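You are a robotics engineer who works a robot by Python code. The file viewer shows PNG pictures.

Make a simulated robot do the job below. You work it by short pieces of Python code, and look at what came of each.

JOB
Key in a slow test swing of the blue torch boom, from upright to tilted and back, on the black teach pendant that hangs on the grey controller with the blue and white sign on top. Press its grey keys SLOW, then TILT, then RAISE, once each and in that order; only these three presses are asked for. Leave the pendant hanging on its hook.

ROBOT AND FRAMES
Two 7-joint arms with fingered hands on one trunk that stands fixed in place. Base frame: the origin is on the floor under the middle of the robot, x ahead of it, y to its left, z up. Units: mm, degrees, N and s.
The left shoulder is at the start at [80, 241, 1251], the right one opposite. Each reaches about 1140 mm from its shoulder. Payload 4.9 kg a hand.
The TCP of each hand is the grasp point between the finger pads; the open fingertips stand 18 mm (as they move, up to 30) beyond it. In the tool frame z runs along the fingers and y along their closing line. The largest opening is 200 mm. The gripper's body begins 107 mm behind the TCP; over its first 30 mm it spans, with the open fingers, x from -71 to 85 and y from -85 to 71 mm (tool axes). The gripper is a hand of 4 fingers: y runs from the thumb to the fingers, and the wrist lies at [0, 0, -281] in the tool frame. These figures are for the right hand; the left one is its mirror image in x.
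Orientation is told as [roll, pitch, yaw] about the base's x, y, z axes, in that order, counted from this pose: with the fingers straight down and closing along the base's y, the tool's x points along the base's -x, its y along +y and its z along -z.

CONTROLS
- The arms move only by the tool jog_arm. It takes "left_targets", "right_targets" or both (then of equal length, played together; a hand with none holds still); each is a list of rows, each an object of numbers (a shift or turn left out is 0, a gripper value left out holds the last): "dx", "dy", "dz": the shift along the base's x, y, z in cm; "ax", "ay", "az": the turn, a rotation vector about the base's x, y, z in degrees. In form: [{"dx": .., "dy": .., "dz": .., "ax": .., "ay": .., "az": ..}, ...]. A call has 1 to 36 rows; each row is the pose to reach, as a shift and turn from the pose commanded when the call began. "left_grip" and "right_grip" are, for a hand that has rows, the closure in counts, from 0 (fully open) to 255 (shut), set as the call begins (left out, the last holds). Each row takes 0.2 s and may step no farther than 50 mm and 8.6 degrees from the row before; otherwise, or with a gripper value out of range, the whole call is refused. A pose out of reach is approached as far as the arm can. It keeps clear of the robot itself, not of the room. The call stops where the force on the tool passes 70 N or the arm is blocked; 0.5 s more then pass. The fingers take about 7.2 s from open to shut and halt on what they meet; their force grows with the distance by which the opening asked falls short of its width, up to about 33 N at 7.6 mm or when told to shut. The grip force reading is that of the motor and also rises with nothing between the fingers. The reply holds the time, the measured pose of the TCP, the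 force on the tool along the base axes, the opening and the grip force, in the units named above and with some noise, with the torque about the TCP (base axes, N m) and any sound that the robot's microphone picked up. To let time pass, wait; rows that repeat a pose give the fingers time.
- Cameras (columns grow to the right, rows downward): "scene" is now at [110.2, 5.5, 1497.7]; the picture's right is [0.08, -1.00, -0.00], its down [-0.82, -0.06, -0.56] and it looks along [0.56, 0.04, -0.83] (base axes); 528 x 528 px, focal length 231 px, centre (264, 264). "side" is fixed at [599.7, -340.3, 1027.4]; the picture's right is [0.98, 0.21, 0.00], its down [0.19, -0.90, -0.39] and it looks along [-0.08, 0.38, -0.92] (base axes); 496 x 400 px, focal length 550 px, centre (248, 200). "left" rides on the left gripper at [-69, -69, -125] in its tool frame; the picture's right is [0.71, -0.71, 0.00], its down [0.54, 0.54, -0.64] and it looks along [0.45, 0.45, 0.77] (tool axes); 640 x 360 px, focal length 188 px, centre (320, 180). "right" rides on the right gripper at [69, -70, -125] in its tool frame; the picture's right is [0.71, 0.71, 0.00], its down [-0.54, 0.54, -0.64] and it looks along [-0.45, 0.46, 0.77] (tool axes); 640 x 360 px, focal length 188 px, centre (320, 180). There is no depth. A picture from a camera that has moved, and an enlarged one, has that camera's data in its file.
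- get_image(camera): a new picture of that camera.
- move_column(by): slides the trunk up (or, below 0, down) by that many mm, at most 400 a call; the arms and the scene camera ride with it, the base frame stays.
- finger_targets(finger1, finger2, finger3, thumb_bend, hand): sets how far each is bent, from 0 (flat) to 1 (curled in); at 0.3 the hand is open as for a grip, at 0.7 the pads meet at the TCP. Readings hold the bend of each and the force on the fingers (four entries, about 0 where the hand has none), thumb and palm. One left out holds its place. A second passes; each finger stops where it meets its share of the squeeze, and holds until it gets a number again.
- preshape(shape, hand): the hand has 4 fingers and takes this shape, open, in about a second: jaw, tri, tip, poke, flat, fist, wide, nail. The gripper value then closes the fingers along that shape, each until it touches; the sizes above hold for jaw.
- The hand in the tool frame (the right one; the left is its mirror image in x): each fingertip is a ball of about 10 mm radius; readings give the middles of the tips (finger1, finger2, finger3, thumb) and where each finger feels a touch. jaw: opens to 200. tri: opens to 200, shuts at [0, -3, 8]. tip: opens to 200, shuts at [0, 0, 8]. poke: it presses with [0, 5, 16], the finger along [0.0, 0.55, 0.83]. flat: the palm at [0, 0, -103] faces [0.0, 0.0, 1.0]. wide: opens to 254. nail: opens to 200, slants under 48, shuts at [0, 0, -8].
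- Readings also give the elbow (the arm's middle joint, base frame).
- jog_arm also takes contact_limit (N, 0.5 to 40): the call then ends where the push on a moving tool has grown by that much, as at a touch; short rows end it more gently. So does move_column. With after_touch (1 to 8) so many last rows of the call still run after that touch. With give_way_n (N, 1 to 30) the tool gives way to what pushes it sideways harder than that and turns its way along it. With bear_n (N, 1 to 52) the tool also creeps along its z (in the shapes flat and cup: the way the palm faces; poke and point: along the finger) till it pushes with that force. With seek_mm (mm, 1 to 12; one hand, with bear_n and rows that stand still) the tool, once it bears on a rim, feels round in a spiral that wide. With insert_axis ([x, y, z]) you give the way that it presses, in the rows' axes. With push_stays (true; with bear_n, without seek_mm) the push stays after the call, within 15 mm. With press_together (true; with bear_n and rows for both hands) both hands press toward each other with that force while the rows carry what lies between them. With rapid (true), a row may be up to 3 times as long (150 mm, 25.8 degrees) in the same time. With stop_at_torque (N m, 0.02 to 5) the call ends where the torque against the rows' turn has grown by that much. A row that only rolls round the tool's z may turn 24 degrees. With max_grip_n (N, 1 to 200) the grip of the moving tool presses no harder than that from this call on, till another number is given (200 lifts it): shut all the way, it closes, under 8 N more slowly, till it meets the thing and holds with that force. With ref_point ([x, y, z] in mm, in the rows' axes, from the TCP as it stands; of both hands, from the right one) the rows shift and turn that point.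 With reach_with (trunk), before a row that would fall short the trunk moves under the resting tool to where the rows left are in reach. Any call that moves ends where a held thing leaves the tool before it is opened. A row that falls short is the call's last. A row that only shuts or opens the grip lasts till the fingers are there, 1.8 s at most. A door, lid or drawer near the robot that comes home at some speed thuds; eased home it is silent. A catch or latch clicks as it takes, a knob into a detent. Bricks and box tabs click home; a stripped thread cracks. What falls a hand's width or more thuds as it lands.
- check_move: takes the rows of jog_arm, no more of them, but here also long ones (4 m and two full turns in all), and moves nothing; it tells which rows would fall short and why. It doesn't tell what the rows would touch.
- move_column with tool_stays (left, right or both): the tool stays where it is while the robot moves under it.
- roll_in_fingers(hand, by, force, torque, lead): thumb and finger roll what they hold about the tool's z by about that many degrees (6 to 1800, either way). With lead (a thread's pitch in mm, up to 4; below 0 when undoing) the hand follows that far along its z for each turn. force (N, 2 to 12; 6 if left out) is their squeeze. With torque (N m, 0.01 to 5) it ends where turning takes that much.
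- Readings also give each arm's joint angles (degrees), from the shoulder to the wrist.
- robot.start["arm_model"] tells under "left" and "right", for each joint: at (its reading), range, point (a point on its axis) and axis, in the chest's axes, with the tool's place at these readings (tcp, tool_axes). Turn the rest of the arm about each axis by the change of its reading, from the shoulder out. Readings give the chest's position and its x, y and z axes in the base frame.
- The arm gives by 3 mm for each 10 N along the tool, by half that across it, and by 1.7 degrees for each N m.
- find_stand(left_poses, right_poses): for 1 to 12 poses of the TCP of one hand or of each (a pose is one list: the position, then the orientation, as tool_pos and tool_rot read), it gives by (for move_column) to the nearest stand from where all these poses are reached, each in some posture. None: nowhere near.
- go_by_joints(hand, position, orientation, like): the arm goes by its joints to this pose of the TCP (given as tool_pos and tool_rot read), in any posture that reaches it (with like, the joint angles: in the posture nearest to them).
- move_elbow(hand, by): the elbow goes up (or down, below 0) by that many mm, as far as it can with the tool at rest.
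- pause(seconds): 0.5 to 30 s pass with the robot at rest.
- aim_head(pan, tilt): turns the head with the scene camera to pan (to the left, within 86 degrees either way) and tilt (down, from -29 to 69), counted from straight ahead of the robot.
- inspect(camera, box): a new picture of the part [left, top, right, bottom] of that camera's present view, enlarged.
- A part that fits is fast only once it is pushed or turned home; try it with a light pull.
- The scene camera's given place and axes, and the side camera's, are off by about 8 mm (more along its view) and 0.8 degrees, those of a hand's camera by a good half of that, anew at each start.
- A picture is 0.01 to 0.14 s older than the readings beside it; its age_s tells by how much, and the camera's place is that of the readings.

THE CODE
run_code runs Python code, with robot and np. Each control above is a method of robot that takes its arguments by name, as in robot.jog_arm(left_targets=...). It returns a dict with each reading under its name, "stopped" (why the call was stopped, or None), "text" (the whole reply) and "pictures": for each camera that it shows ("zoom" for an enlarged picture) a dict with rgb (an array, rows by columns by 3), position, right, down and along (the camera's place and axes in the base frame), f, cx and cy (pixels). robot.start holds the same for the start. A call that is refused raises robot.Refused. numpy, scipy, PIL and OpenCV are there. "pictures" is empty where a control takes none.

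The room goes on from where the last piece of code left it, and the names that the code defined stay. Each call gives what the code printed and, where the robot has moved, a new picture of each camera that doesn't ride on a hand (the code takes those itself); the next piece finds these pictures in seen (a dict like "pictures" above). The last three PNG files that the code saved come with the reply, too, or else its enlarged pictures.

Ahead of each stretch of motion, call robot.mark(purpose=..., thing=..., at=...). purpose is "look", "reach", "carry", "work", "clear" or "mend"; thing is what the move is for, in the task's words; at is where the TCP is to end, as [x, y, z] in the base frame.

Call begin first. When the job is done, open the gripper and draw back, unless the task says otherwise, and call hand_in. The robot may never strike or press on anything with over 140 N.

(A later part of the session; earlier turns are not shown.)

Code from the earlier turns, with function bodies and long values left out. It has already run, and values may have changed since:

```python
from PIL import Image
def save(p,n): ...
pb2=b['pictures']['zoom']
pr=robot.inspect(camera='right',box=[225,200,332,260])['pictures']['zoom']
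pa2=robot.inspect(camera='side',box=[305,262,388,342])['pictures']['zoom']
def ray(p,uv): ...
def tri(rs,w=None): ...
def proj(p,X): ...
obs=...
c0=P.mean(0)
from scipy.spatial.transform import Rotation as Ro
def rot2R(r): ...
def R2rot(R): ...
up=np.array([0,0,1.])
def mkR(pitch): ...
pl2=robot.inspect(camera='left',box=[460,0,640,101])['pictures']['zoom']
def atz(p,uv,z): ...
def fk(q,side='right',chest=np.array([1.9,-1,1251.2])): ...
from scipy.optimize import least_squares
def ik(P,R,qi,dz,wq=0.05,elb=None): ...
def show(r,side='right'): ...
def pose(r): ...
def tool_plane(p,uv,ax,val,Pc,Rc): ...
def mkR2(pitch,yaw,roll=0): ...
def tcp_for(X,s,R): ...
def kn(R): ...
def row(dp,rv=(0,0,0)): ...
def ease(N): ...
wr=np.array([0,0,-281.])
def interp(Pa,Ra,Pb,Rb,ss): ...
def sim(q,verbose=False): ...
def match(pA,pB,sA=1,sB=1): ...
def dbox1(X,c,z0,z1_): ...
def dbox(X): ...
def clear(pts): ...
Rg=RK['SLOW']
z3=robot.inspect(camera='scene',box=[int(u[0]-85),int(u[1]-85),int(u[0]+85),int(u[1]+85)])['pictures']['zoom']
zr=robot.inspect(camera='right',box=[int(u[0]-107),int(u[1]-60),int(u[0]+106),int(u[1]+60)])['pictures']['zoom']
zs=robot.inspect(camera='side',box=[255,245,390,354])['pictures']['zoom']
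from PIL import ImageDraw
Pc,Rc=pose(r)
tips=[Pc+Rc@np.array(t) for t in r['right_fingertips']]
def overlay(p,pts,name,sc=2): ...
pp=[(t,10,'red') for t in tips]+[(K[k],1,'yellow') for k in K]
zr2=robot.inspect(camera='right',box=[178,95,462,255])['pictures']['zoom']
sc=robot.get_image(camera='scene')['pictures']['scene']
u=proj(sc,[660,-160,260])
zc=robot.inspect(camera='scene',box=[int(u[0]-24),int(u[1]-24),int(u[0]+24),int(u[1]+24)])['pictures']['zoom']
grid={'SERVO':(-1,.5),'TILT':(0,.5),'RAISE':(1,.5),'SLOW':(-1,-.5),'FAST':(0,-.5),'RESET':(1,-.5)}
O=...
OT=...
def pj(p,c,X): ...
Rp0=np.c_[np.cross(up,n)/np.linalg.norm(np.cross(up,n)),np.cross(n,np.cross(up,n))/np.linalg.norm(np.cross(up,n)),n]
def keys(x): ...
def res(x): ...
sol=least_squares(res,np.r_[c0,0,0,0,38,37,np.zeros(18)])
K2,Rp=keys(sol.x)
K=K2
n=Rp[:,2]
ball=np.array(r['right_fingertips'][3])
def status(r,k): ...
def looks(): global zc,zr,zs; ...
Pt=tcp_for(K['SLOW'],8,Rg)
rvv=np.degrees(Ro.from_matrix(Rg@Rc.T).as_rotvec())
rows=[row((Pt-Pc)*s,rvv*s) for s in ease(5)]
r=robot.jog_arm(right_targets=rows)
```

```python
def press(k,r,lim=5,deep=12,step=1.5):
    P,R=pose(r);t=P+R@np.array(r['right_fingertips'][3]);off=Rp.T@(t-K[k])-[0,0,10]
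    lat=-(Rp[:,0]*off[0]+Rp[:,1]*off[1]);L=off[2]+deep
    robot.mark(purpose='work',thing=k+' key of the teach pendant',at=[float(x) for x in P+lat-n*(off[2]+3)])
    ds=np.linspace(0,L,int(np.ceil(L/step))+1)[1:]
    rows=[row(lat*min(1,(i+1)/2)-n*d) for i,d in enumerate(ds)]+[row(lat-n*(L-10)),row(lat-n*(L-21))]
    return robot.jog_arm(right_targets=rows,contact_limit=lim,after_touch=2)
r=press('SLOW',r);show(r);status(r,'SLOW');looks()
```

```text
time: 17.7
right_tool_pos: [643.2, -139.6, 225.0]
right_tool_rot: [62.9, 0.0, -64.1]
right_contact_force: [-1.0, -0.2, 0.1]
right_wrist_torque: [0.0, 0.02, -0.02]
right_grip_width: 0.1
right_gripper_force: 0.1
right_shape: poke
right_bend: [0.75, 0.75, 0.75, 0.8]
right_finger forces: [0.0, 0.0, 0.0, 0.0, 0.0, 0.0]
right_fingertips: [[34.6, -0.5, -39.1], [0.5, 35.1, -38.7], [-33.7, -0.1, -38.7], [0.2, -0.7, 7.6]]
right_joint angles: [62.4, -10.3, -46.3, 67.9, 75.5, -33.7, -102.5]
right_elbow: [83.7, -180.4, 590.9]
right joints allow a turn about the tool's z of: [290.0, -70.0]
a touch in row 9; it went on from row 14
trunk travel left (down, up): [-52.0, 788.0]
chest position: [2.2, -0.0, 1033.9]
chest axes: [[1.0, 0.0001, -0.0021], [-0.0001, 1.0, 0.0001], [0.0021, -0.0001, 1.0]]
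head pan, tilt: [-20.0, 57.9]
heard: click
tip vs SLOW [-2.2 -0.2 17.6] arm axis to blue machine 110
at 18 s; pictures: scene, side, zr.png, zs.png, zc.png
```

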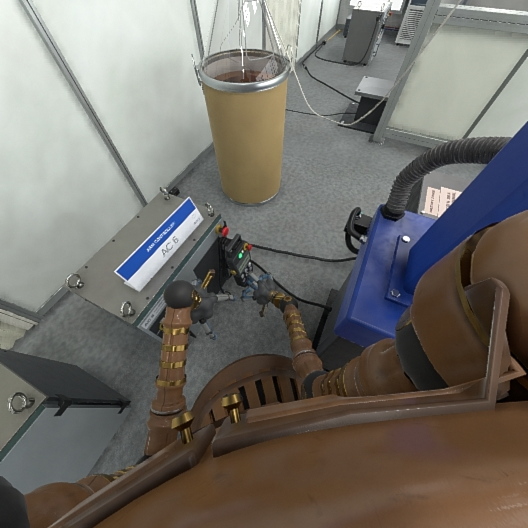

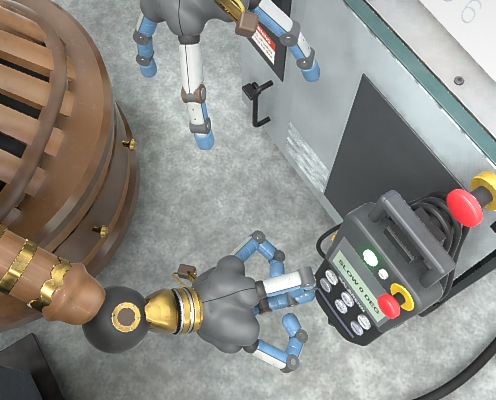

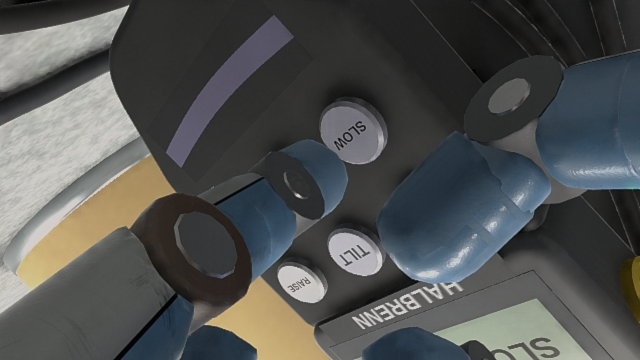

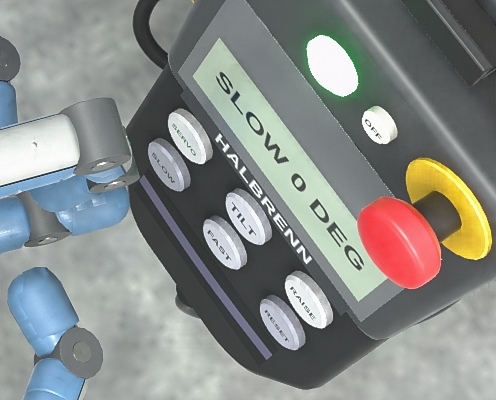

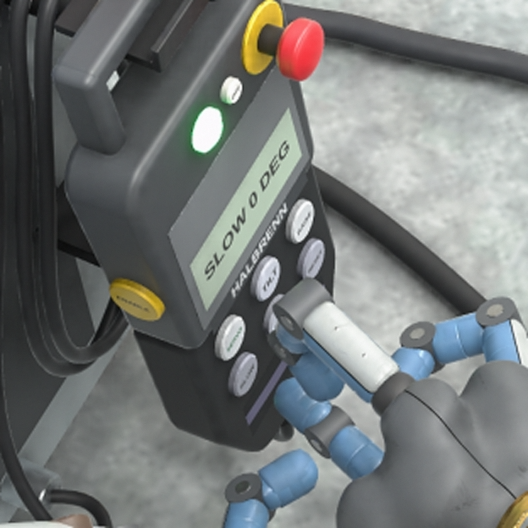

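```python
DZ=-217.3
q=np.array([62.7,-15.9,-39.1,79.0,64.0,-41.8,-95.3])
for P,R in interp(np.array([629.9,-159,266.6]),Rg,np.array([652.7,-134.7,224.3]),Rg,np.linspace(.1,1,10)): q,e,pts=ik(P,R,q,DZ,wq=0.1)
print('model check',q,pts[3])
def simseq(q,P0,R0_,steps):
    out=[]
    for k,s,R1 in steps:
        P1=tcp_for(K[k],s,R1)
        for P,R in interp(P0,R0_,P1,R1,np.linspace(.2,1,5)): q,e,pts=ik(P,R,q,DZ,wq=0.1)
        P0,R0_=P1,R1;out.append(round(clear(pts)))
    print(out,q,pts[3],pts[5],kn(R1))
Pc,Rc=pose(r);qn=np.array(r['right_joint angles'])
for RT,RR in ((Rg,Rg),(Rg,mkR2(27,21,88)),(mkR2(27,24,88),mkR2(29,21,90)),(Rg,mkR2(24,19,83))):
    simseq(qn,Pc,Rc,[('TILT',8,RT),('TILT',-5,RT),('TILT',17,RT),('RAISE',8,RR),('RAISE',-5,RR)])
print('pedestal corner',tri([ray(z3,(360,375)),ray(pl2,(265,105))]),'blue corner',tri([ray(z3,(405,355)),ray(seen['scene'],(348,315))]))
sc=robot.get_image(camera='scene')['pictures']['scene']
z4=robot.inspect(camera='scene',box=[265,280,385,400])['pictures']['zoom']; save(z4,'z1.png')
```

```text
model check [  63.4   -8.5  -50.3   66.1   77.5  -31.5 -102.2] [  90.9 -192.   588.1]
[90, 86, 91, 54, 49] [ 57.    2.4 -53.9  65.   78.4 -27.2 -89.3] [ 131.6 -259.4  588.6] [ 492.8 -285.8  386.1] [17.6 17.8 53.2]
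[90, 86, 91, 72, 66] [ 58.1  -0.  -54.8  66.6  75.3 -22.3 -87.7] [ 121.5 -244.1  587.2] [ 483.8 -265.3  386.2] [12.4 16.1 55.9]
[97, 93, 98, 73, 67] [ 58.5  -0.1 -55.3  68.1  66.8 -22.9 -77.4] [ 121.1 -243.3  587.1] [ 488.3 -263.6  395. ] [11.2 14.6 55.9]
[90, 86, 91, 76, 69] [  58.7   -0.4  -55.7   64.7   89.   -19.9 -105.6] [ 119.9 -241.2  587. ] [ 474.6 -259.   372.6] [12.1 16.9 56.6]
pedestal corner (array([ 262.5, -346.1,   88.9]), [62.3, 62.3]) blue corner (array([ 205.3, -273.5,  760.2]), [3.4, 3.4])
at 18 s; pictures: z1.png
```

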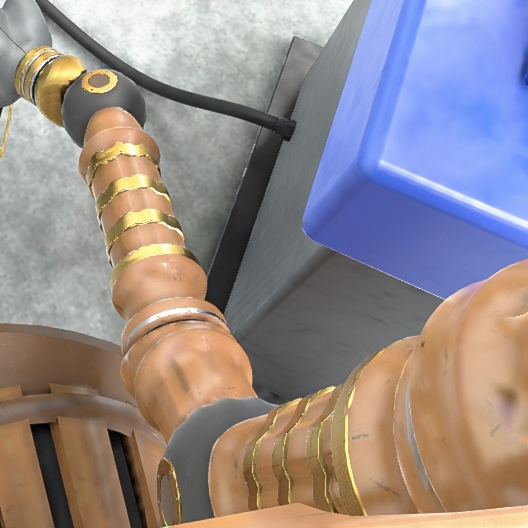

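```python
print([proj(z4,[207,-320,z]).round().tolist() for z in (20,200,400,600)],proj(z4,[212,-286,630]),proj(z4,[212,-286,720]))
for a in ((25,21,78),(25,21,82),(24,20,76),(23,20,74)):
    print(a,end=' ');RR=mkR2(*a);RT=mkR2(26,24,84);simseq(qn,Pc,Rc,[('TILT',8,RT),('TILT',-5,RT),('TILT',17,RT),('RAISE',8,RR),('RAISE',-5,RR)])
print(kn(RT))
def goto(k,R1,r,s=8,bow=5,N=6):
    P0,R0_=pose(r);P1=tcp_for(K[k],s,R1);rvv=np.degrees(Ro.from_matrix(R1@R0_.T).as_rotvec())
    robot.mark(purpose='reach',thing=k+' key of the teach pendant',at=[float(x) for x in P1])
    return robot.jog_arm(right_targets=[row((P1-P0)*t+n*bow*4*t*(1-t),rvv*t) for t in ease(N)])
r=goto('TILT',RT,r);show(r);status(r,'TILT');looks()
```

```text
[[204.0, 360.0], [235.0, 330.0], [283.0, 283.0], [355.0, 214.0]] [318.3 210.8] [361.3 164. ]
(25, 21, 78) [96, 92, 97, 70, 64] [  57.9    0.2  -54.7   65.    84.3  -22.1 -106.4] [ 122.6 -245.7  587.3] [ 479.7 -266.8  377.1] [15.6 15.1 53.1]
(25, 21, 82) [96, 92, 97, 70, 64] [  58.1    0.2  -54.8   65.    84.3  -22.1 -102.4] [ 122.6 -245.8  587.3] [ 479.7 -266.8  377.1] [14.5 16.3 54.6]
(24, 20, 76) [96, 92, 97, 73, 66] [  58.2   -0.   -55.1   64.5   88.9  -21.  -112.7] [ 121.5 -244.   587.2] [ 476.1 -263.2  372.6] [15.1 15.1 53.4]
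(23, 20, 74) [96, 92, 97, 71, 65] [  58.4    0.2  -55.5   63.6   93.9  -21.1 -119.4] [ 122.5 -245.4  587.3] [ 474.2 -263.9  368. ] [15.8 15.5 53.2]
[17.2 16.8 52.9]
time: 19.1
right_tool_pos: [680.8, -158.1, 259.6]
right_tool_rot: [63.9, -5.1, -63.2]
right_contact_force: [0.6, -0.6, 0.4]
right_wrist_torque: [-0.02, -0.01, -0.01]
right_grip_width: 0.1
right_gripper_force: 0.0
right_shape: poke
right_bend: [0.75, 0.75, 0.75, 0.8]
right_finger forces: [0.0, 0.0, 0.0, 0.0, 0.0, 0.0]
right_fingertips: [[34.6, -0.5, -39.1], [0.5, 35.1, -38.7], [-33.7, -0.1, -38.7], [0.2, -0.7, 7.6]]
right_joint angles: [60.7, -7.0, -48.4, 71.0, 72.9, -31.3, -99.3]
right_elbow: [95.0, -202.8, 588.0]
right joints allow a turn about the tool's z of: [280.0, -70.0]
trunk travel left (down, up): [-52.0, 788.0]
chest position: [2.3, -0.2, 1033.9]
chest axes: [[1.0, 0.0, -0.0022], [0.0, 1.0, 0.0002], [0.0022, -0.0002, 1.0]]
head pan, tilt: [-20.0, 57.9]
tip vs TILT [-0.4 -0.7  8.4] arm axis to blue machine 95
at 19 s; pictures: scene, side, zr.png, zs.png, zc.png
```

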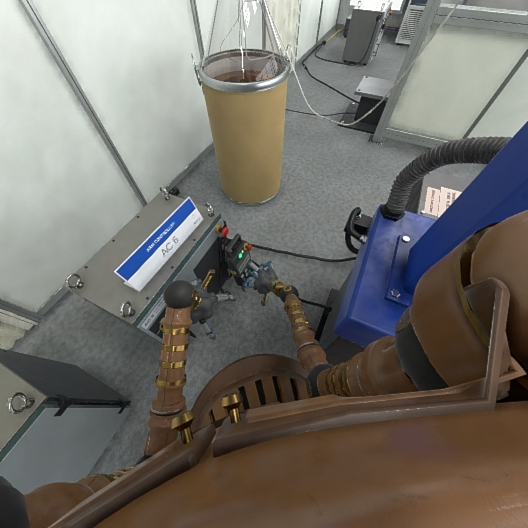

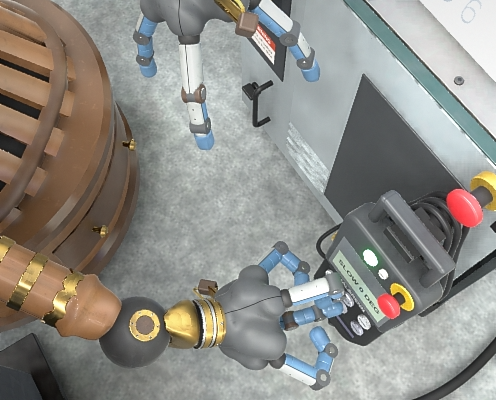

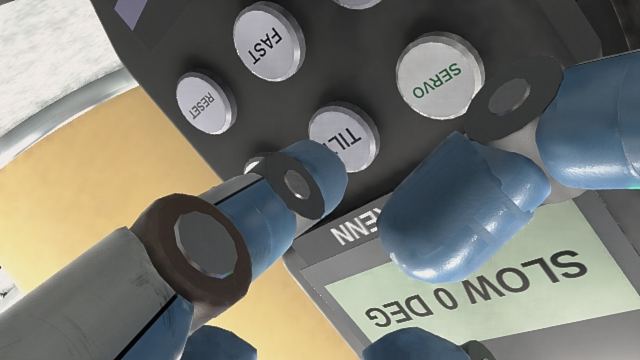

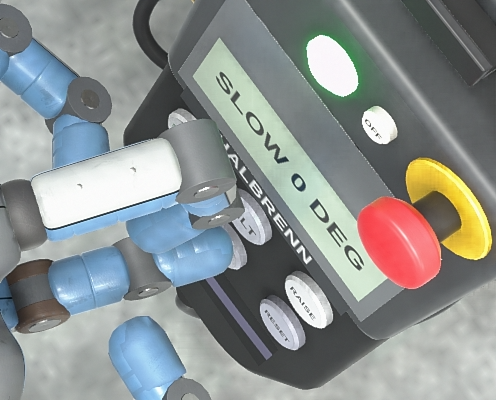

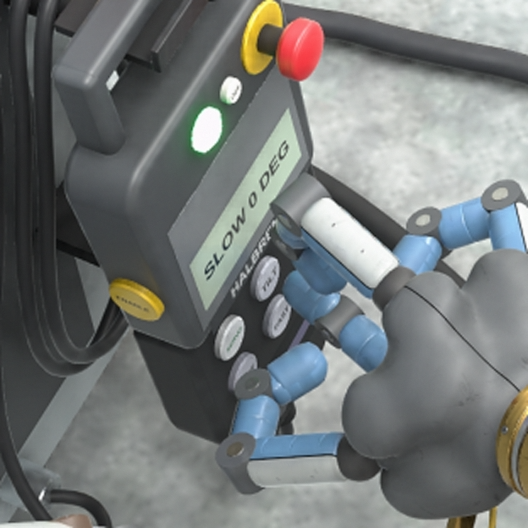

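```python
r=press('TILT',r);show(r);status(r,'TILT');looks()
```

```text
time: 22.6
right_tool_pos: [674.6, -166.7, 261.8]
right_tool_rot: [63.9, -5.1, -63.2]
right_contact_force: [-0.5, 0.3, 0.0]
right_wrist_torque: [-0.02, 0.0, 0.0]
right_grip_width: 0.1
right_gripper_force: 0.2
right_shape: poke
right_bend: [0.75, 0.75, 0.75, 0.79]
right_finger forces: [0.1, 0.0, 0.0, 0.0, 0.0, 0.1]
right_fingertips: [[34.6, -0.5, -39.1], [0.5, 35.1, -38.7], [-33.7, -0.1, -38.7], [0.2, -0.7, 7.6]]
right_joint angles: [60.8, -8.3, -45.9, 72.3, 71.7, -33.4, -99.8]
right_elbow: [86.9, -195.3, 586.8]
right joints allow a turn about the tool's z of: [280.0, -70.0]
a touch in row 10; it went on from row 15
trunk travel left (down, up): [-52.0, 788.0]
chest position: [2.3, -0.1, 1033.9]
chest axes: [[1.0, 0.0001, -0.0022], [-0.0001, 1.0, 0.0002], [0.0022, -0.0002, 1.0]]
head pan, tilt: [-20.0, 57.9]
heard: click
tip vs TILT [ 1.3  0.1 19.1] arm axis to blue machine 96
at 23 s; pictures: scene, side, zr.png, zs.png, zc.png
```

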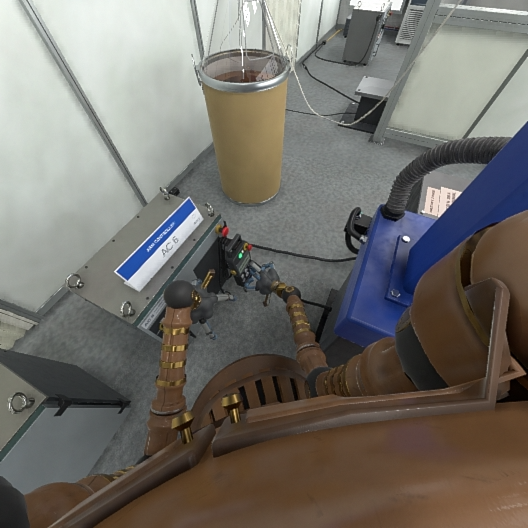

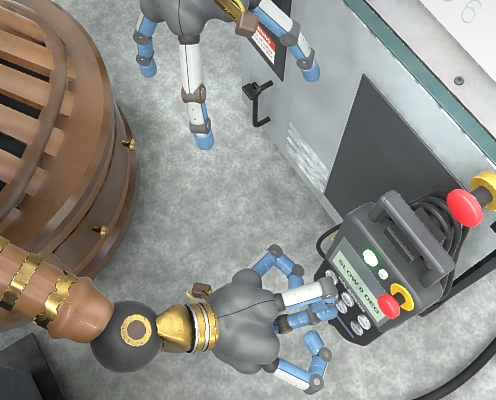

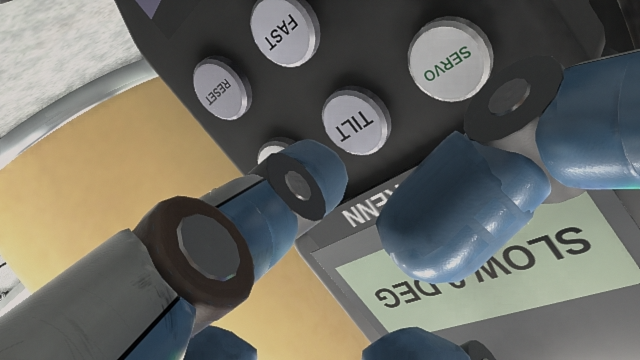

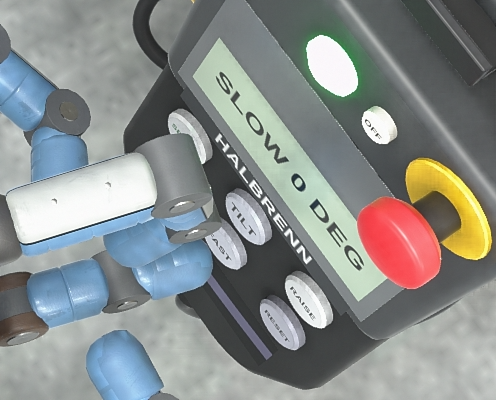

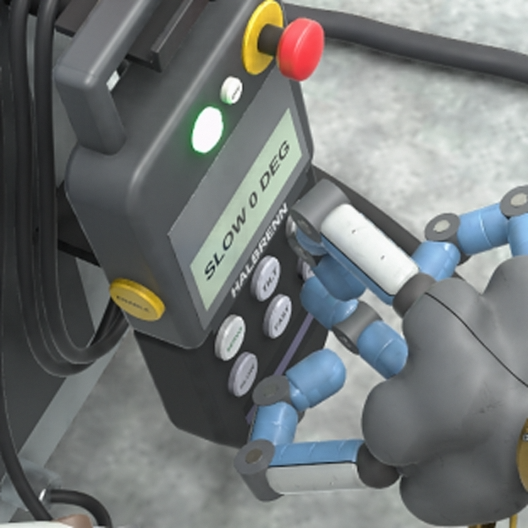

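```python
def watch(N,dt):
    ims=[]
    for i in range(N):
        rr_=robot.pause(seconds=dt);print(rr_['time'],[x for x in rr_['text'].split('\n') if 'heard' in x])
        p=robot.inspect(camera='side',box=[320,240,420,321])['pictures']['zoom'];ims.append(p['rgb'])
    Image.fromarray(np.hstack(ims).astype(np.uint8)).save('w.png');return rr_
r=watch(2,1.5)
```

```text
24.1 []
25.6 []
at 26 s; pictures: scene, side, w.png
```

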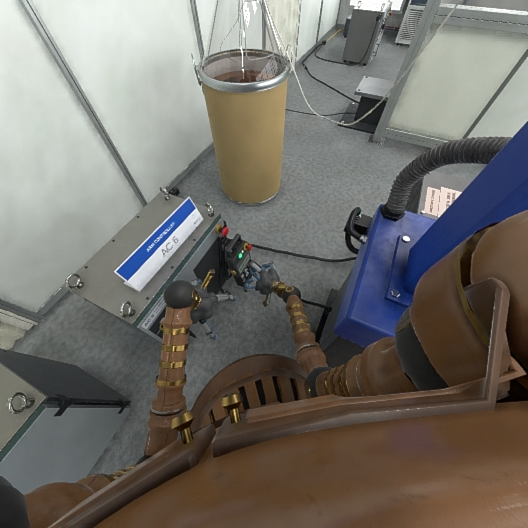

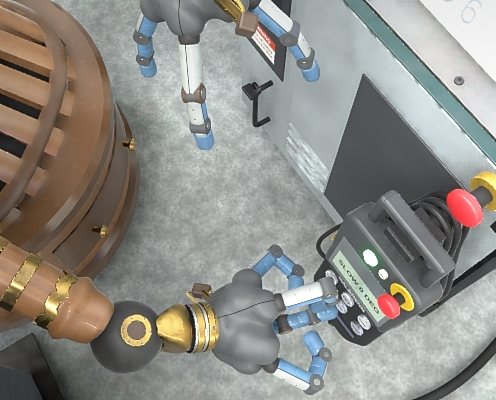

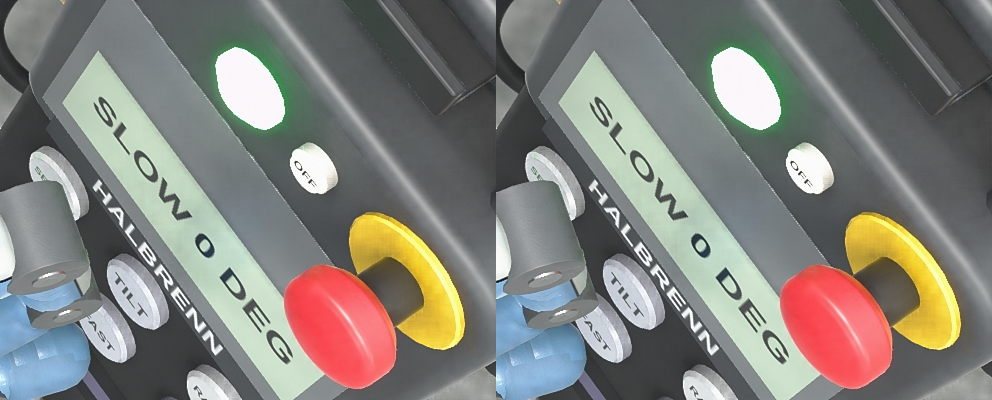

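```python
robot.mark(purpose='look',thing='blue torch boom',at=r['right_tool_pos'])
r=robot.aim_head(pan=-70,tilt=0);print(r['time'],[x for x in r['text'].split('\n') if 'heard' in x])
sb2=robot.get_image(camera='scene')['pictures']['scene']
Image.fromarray(sb2['rgb']).resize((1056,1056),Image.LANCZOS).save('sb.png')
save(robot.inspect(camera='side',box=[320,240,420,321])['pictures']['zoom'],'w.png')
```

```text
27.3 []
at 27 s; pictures: scene, side, sb.png, w.png
```

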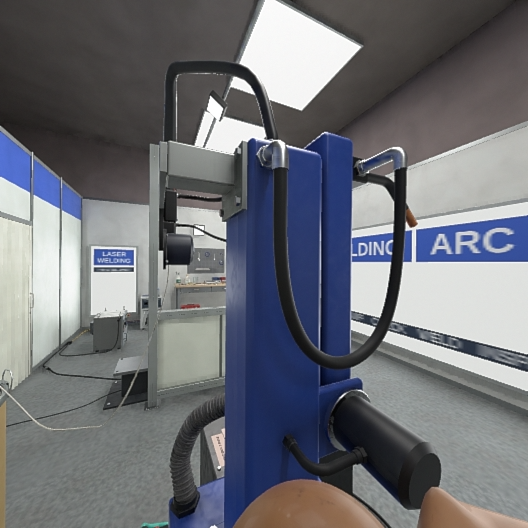

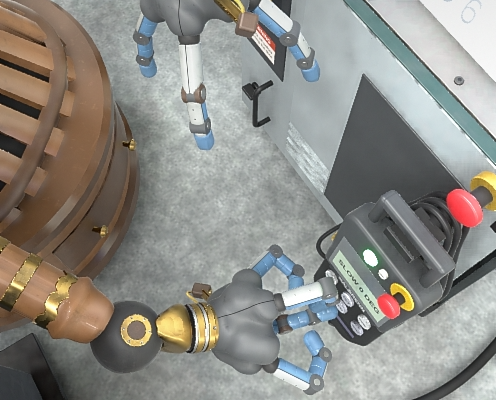

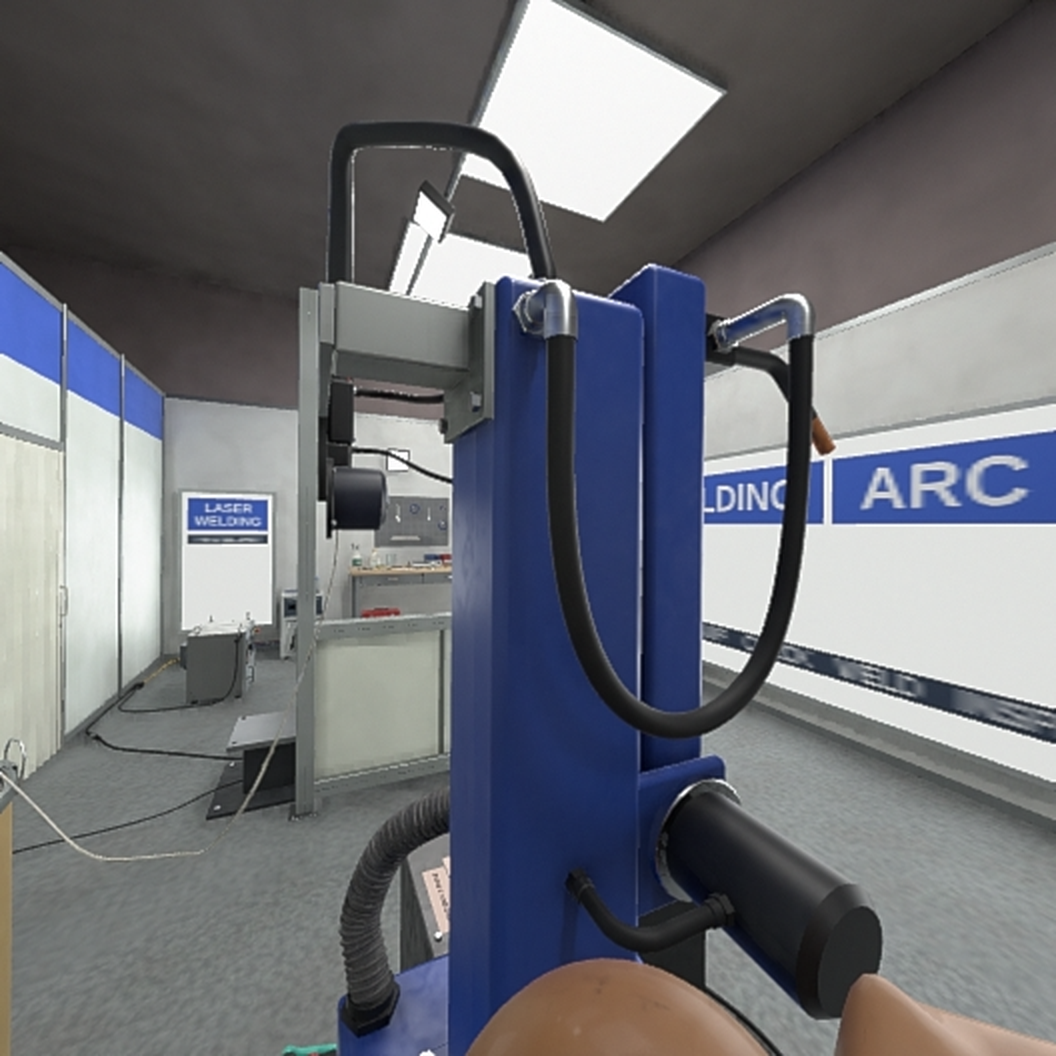

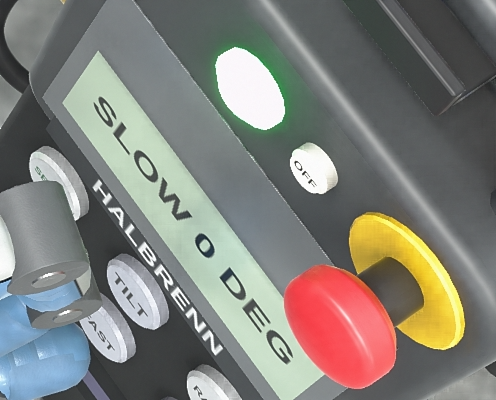

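```python
RR=mkR2(24,20,76)
r=goto('RAISE',RR,r,bow=3,N=5);show(r);status(r,'RAISE')
def looks2():
    global zr,zs
    zr=robot.inspect(camera='right',box=[213,110,426,230])['pictures']['zoom'];save(zr,'zr.png')
    zs=robot.inspect(camera='side',box=[280,240,415,349])['pictures']['zoom'];save(zs,'zs.png')
looks2()
```

```text
time: 28.6
right_tool_pos: [708.6, -183.2, 260.3]
right_tool_rot: [65.8, -12.9, -63.8]
right_contact_force: [-0.9, -0.4, -0.1]
right_wrist_torque: [0.0, -0.02, -0.01]
right_grip_width: 0.1
right_gripper_force: 0.1
right_shape: poke
right_bend: [0.75, 0.75, 0.75, 0.79]
right_finger forces: [0.1, 0.1, 0.0, 0.0, 0.1, 0.0]
right_fingertips: [[34.6, -0.5, -39.1], [0.5, 35.1, -38.7], [-33.7, -0.1, -38.7], [0.2, -0.7, 7.6]]
right_joint angles: [58.7, -2.1, -51.2, 66.3, 85.8, -24.7, -113.1]
right_elbow: [113.0, -231.8, 585.2]
right joints allow a turn about the tool's z of: [280.0, -60.0]
trunk travel left (down, up): [-52.0, 788.0]
chest position: [2.4, -0.3, 1033.9]
chest axes: [[1.0, 0.0, -0.0023], [0.0, 1.0, 0.0003], [0.0023, -0.0003, 1.0]]
head pan, tilt: [-70.0, 0.1]
tip vs RAISE [-0.5  0.5  6.5] arm axis to blue machine 72
at 29 s; pictures: scene, side, zr.png, zs.png
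```

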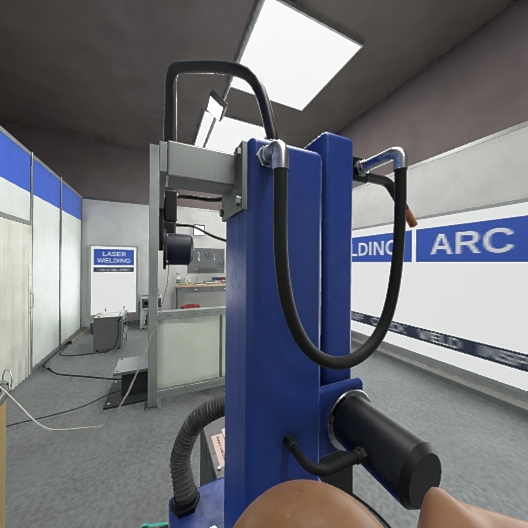

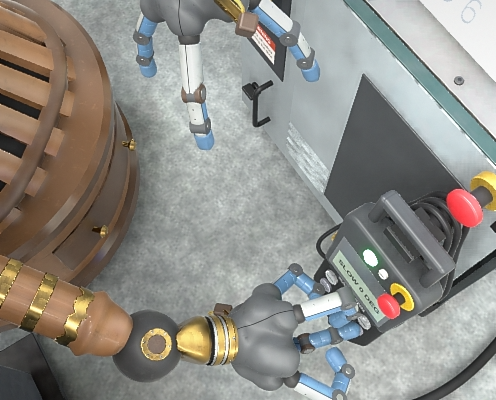

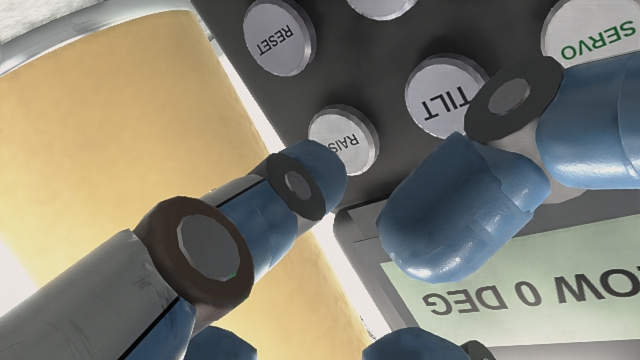

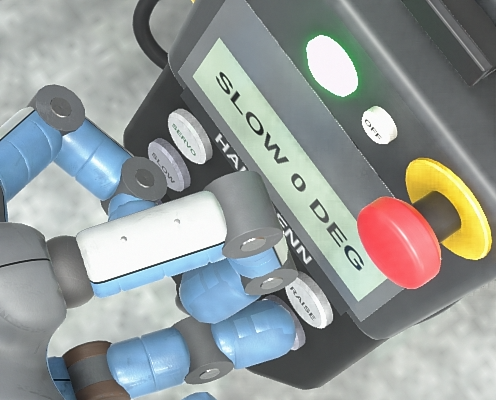

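```python
r=press('RAISE',r,deep=10);show(r);status(r,'RAISE');looks2()
```

```text
time: 32.2
right_tool_pos: [702.0, -190.3, 260.5]
right_tool_rot: [65.6, -13.0, -64.1]
right_contact_force: [-0.6, 1.3, 0.0]
right_wrist_torque: [0.03, 0.01, -0.04]
right_grip_width: 0.1
right_gripper_force: 0.0
right_shape: poke
right_bend: [0.75, 0.75, 0.75, 0.81]
right_finger forces: [0.0, 0.1, 0.0, 0.1, 0.1, 0.0]
right_fingertips: [[34.6, -0.5, -39.1], [0.5, 35.1, -38.7], [-33.7, -0.1, -38.7], [0.2, -0.7, 7.6]]
right_joint angles: [59.3, -3.6, -49.0, 67.5, 83.4, -26.5, -112.8]
right_elbow: [107.0, -223.9, 587.3]
right joints allow a turn about the tool's z of: [280.0, -60.0]
a touch in row 11; it went on from row 13
trunk travel left (down, up): [-52.0, 788.0]
chest position: [2.4, -0.3, 1033.9]
chest axes: [[1.0, 0.0001, -0.0023], [-0.0001, 1.0, 0.0003], [0.0023, -0.0003, 1.0]]
head pan, tilt: [-70.0, 0.1]
heard: click
tip vs RAISE [-0.1 -0.5 16.2] arm axis to blue machine 76
at 32 s; pictures: scene, side, zr.png, zs.png
```

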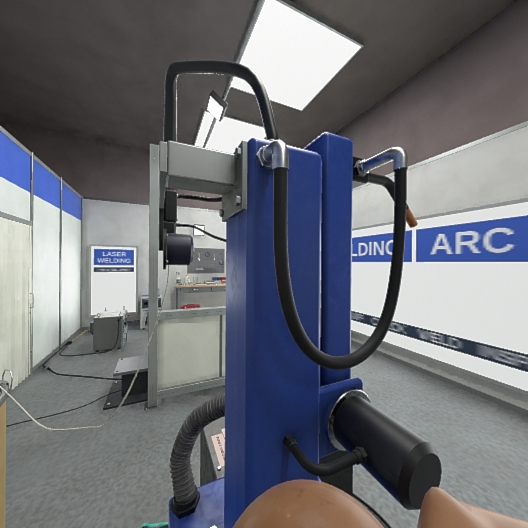

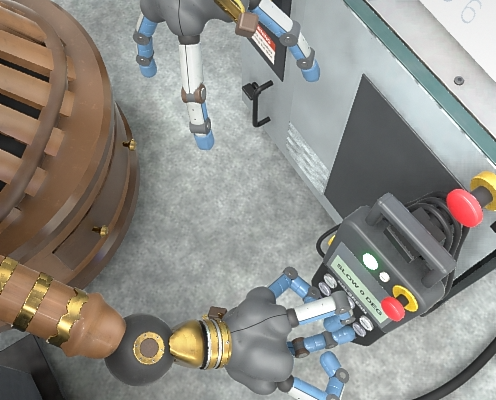

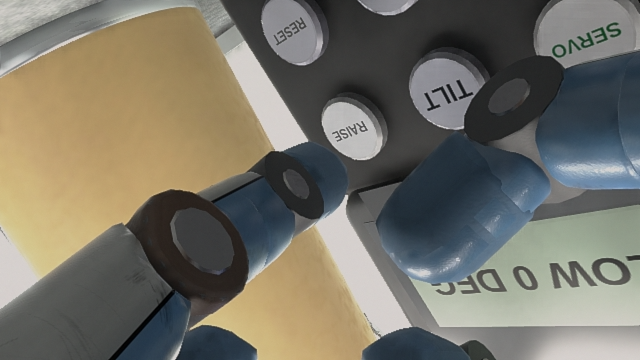

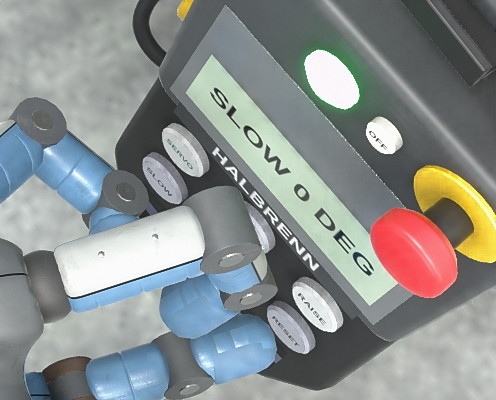

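```python
C=sol.x[8:].reshape(3,6)
O2=[(0,zs,'SERVO',(181,153)),(0,zs,'SLOW',(162,181)),(0,zs,'RAISE',(314,309)),(0,zs,'RESET',(288,332)),(2,zr,'RESET',(291,31)),(2,zr,'RAISE',(352,129)),(2,zr,'TILT',(447,93))]
def res2(x):
    KK,Rq=keys(np.r_[x,sol.x[6:8]]);o=[]
    for ci,p,k,uv in O2: u,z=pj(p,C[ci],KK[k]);o+=list((u-uv)*z/p['f'])
    return np.array(o)
so2=least_squares(res2,sol.x[:6]);K3,Rp3=keys(np.r_[so2.x,sol.x[6:8]]);print('pendant change',so2.x-sol.x[:6],np.abs(so2.fun).max())
Pc,Rc=pose(r);Pd=Pc-n*21
print('tip vs RAISE at deepest',Rp3.T@(Pd+Rc@ball-K3['RAISE'])-[0,0,10])
for nm,v in (('f1 tip',[34.6,0,-39]),('f1 DIP',[56,0,-37]),('f1 PIP',[87,0,-62])): print(nm,'centre vs SERVO',Rp3.T@(Pd+Rc@np.array(v)-K3['SERVO']))
R1=mkR2(78,15,40);W1=np.array([445,-250,560.]);W0=Pc+Rc@wr;rv=Ro.from_matrix(R1@Rc.T).as_rotvec()
rows=[];q=np.array(r['right_joint angles'])
for s in ease(14):
    R=Ro.from_rotvec(rv*s).as_matrix()@Rc;P=W0*(1-s)+W1*s-R@wr+np.array([-18,0,0])*4*s*(1-s)
    rows.append(row(P-Pc,np.degrees(rv*s)));q,e,pts=ik(P,R,q,DZ,wq=0.15)
    gap=min((P+R@np.array(v)-K3['TILT'])@Rp3[:,2]-14 for v in ([0,0,4],[56,0,-37],[0,56,-37],[-56,0,-37],[87,0,-62],[0,87,-62],[-87,0,-62]))
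    print(P,pts[3],round(clear(pts)),round(gap))
Pend=P;print(q,[(P+R@np.array(t)).round().tolist() for t in robot.start['right_fingertips']])
print(robot.check_move(right_targets=rows)['text'])
```

```text
pendant change [ 1.5 -2.6 -1.5  0.4 -0.5  5.4] 1.7023225333789223
tip vs RAISE at deepest [-3.3  0.6 -2.3]
f1 tip centre vs SERVO [20.9  9.5 31.8]
f1 DIP centre vs SERVO [ 2.8  5.2 21.1]
f1 PIP centre vs SERVO [-36.2   7.4  28.8]
[ 698.9 -189.5  259.7] [ 105.8 -223.8  586.3] 76 19
[ 690.4 -187.6  257.7] [  99.6 -214.6  586.5] 82 23
[ 677.  -185.2  254.9] [  91.  -201.3  587.1] 90 29
[ 659.8 -183.5  251.9] [  81.7 -186.2  588.6] 99 38
[ 639.8 -183.1  249.4] [  72.8 -171.2  590.8] 107 48
[ 617.8 -184.8  248.2] [  64.8 -158.3  593.2] 114 54
[ 595.2 -188.8  248.9] [  57.9 -148.4  595.5] 119 62
[ 573.2 -195.1  251.8] [  52.5 -141.8  597.2] 123 72
[ 552.9 -203.   256.9] [  48.5 -138.5  598.3] 125 83
[ 535.2 -211.8  263.6] [  46.2 -137.9  598.6] 123 95
[ 520.9 -220.5  271.1] [  45.2 -139.1  598.4] 119 105
[ 510.3 -227.9  278.1] [  45.2 -141.1  597.9] 116 114
[ 503.7 -233.   283.2] [  45.6 -142.9  597.5] 114 120
[ 501.4 -234.9  285.1] [  45.8 -143.7  597.3] 114 122
[ 55.6 -16.9 -40.9 103.3  -4.8 -80.2 -81.5] [[406.0, -188.0, 259.0], [548.0, -136.0, 292.0], [600.0, -281.0, 295.0], [458.0, -334.0, 262.0]]
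every row is in reach
right fingertips at the last pose, as now bent (base frame): [[463.0, -223.0, 318.0], [507.0, -207.0, 328.0], [524.0, -252.0, 329.0], [503.0, -235.0, 278.0]]
at 32 s; pictures: scene, side
```

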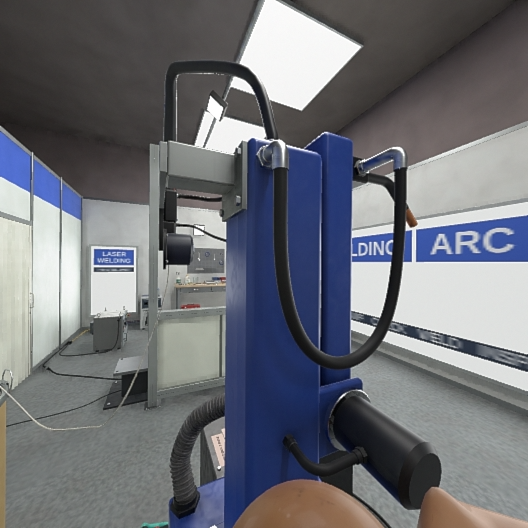

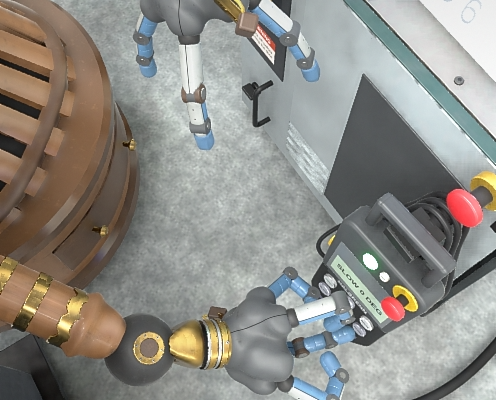

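```python
robot.mark(purpose='clear',thing='teach pendant',at=[float(x) for x in Pend])
r=robot.jog_arm(right_targets=rows);show(r)
if r['stopped'] is None and np.linalg.norm(np.array(r['right_tool_pos'])-Pend)<15:
    r=robot.preshape(shape='jaw',hand='right');print(r['time'],r['right_grip_width'],r['right_contact_force'],r['right_finger forces'],[x for x in r['text'].split('\n') if 'heard' in x])
save(robot.inspect(camera='side',box=[280,150,496,370])['pictures']['zoom'],'c.png')
```

```text
time: 35.5
right_tool_pos: [499.9, -235.8, 285.8]
right_tool_rot: [7.7, -9.1, -25.5]
right_contact_force: [0.8, -0.5, 0.0]
right_wrist_torque: [0.0, -0.06, 0.01]
right_grip_width: 0.1
right_gripper_force: 0.0
right_shape: poke
right_bend: [0.75, 0.75, 0.75, 0.81]
right_finger forces: [0.1, 0.1, 0.0, 0.0, 0.0, 0.0]
right_fingertips: [[34.6, -0.5, -39.1], [0.5, 35.1, -38.7], [-33.7, -0.1, -38.7], [0.2, -0.7, 7.6]]
right_joint angles: [54.3, -16.8, -39.8, 103.8, -4.6, -80.4, -81.4]
right_elbow: [45.1, -146.8, 594.0]
right joints allow a turn about the tool's z of: [290.0, -100.0]
trunk travel left (down, up): [-52.0, 788.0]
chest position: [2.0, -0.1, 1033.6]
chest axes: [[1.0, 0.0, -0.002], [0.0, 1.0, 0.0001], [0.002, -0.0001, 1.0]]
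head pan, tilt: [-70.0, 0.1]
36.4 190.1 [0.0, 0.6, 0.1] [0.1, 0.0, 0.1, 0.0, 0.1, 0.1] []
at 37 s; pictures: scene, side, c.png
```

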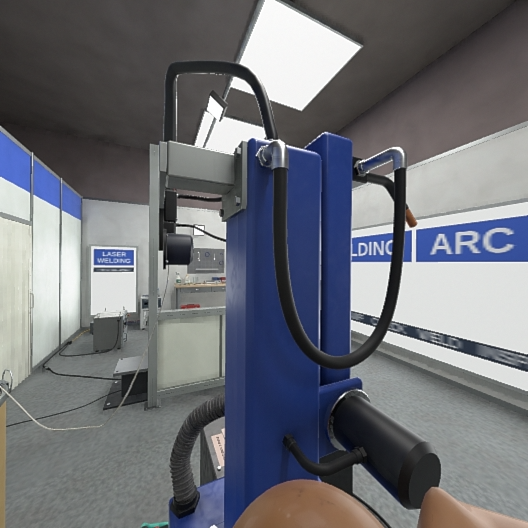

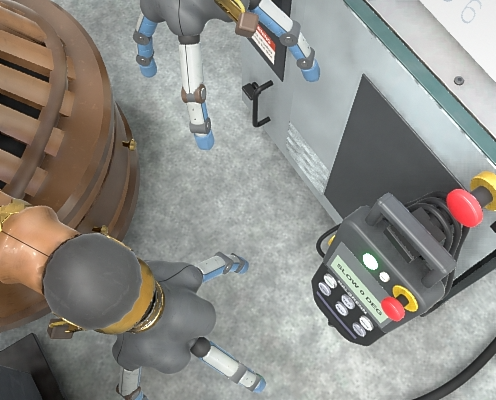

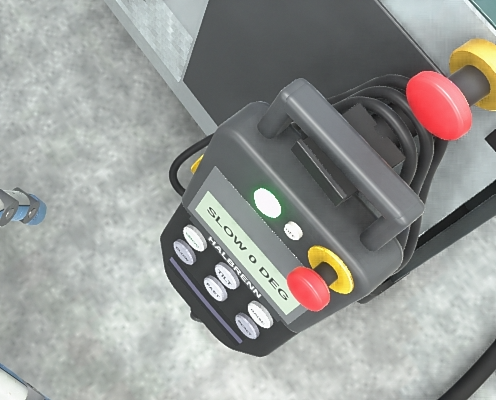

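Request:
hand_in()

```text
Handed in.
```

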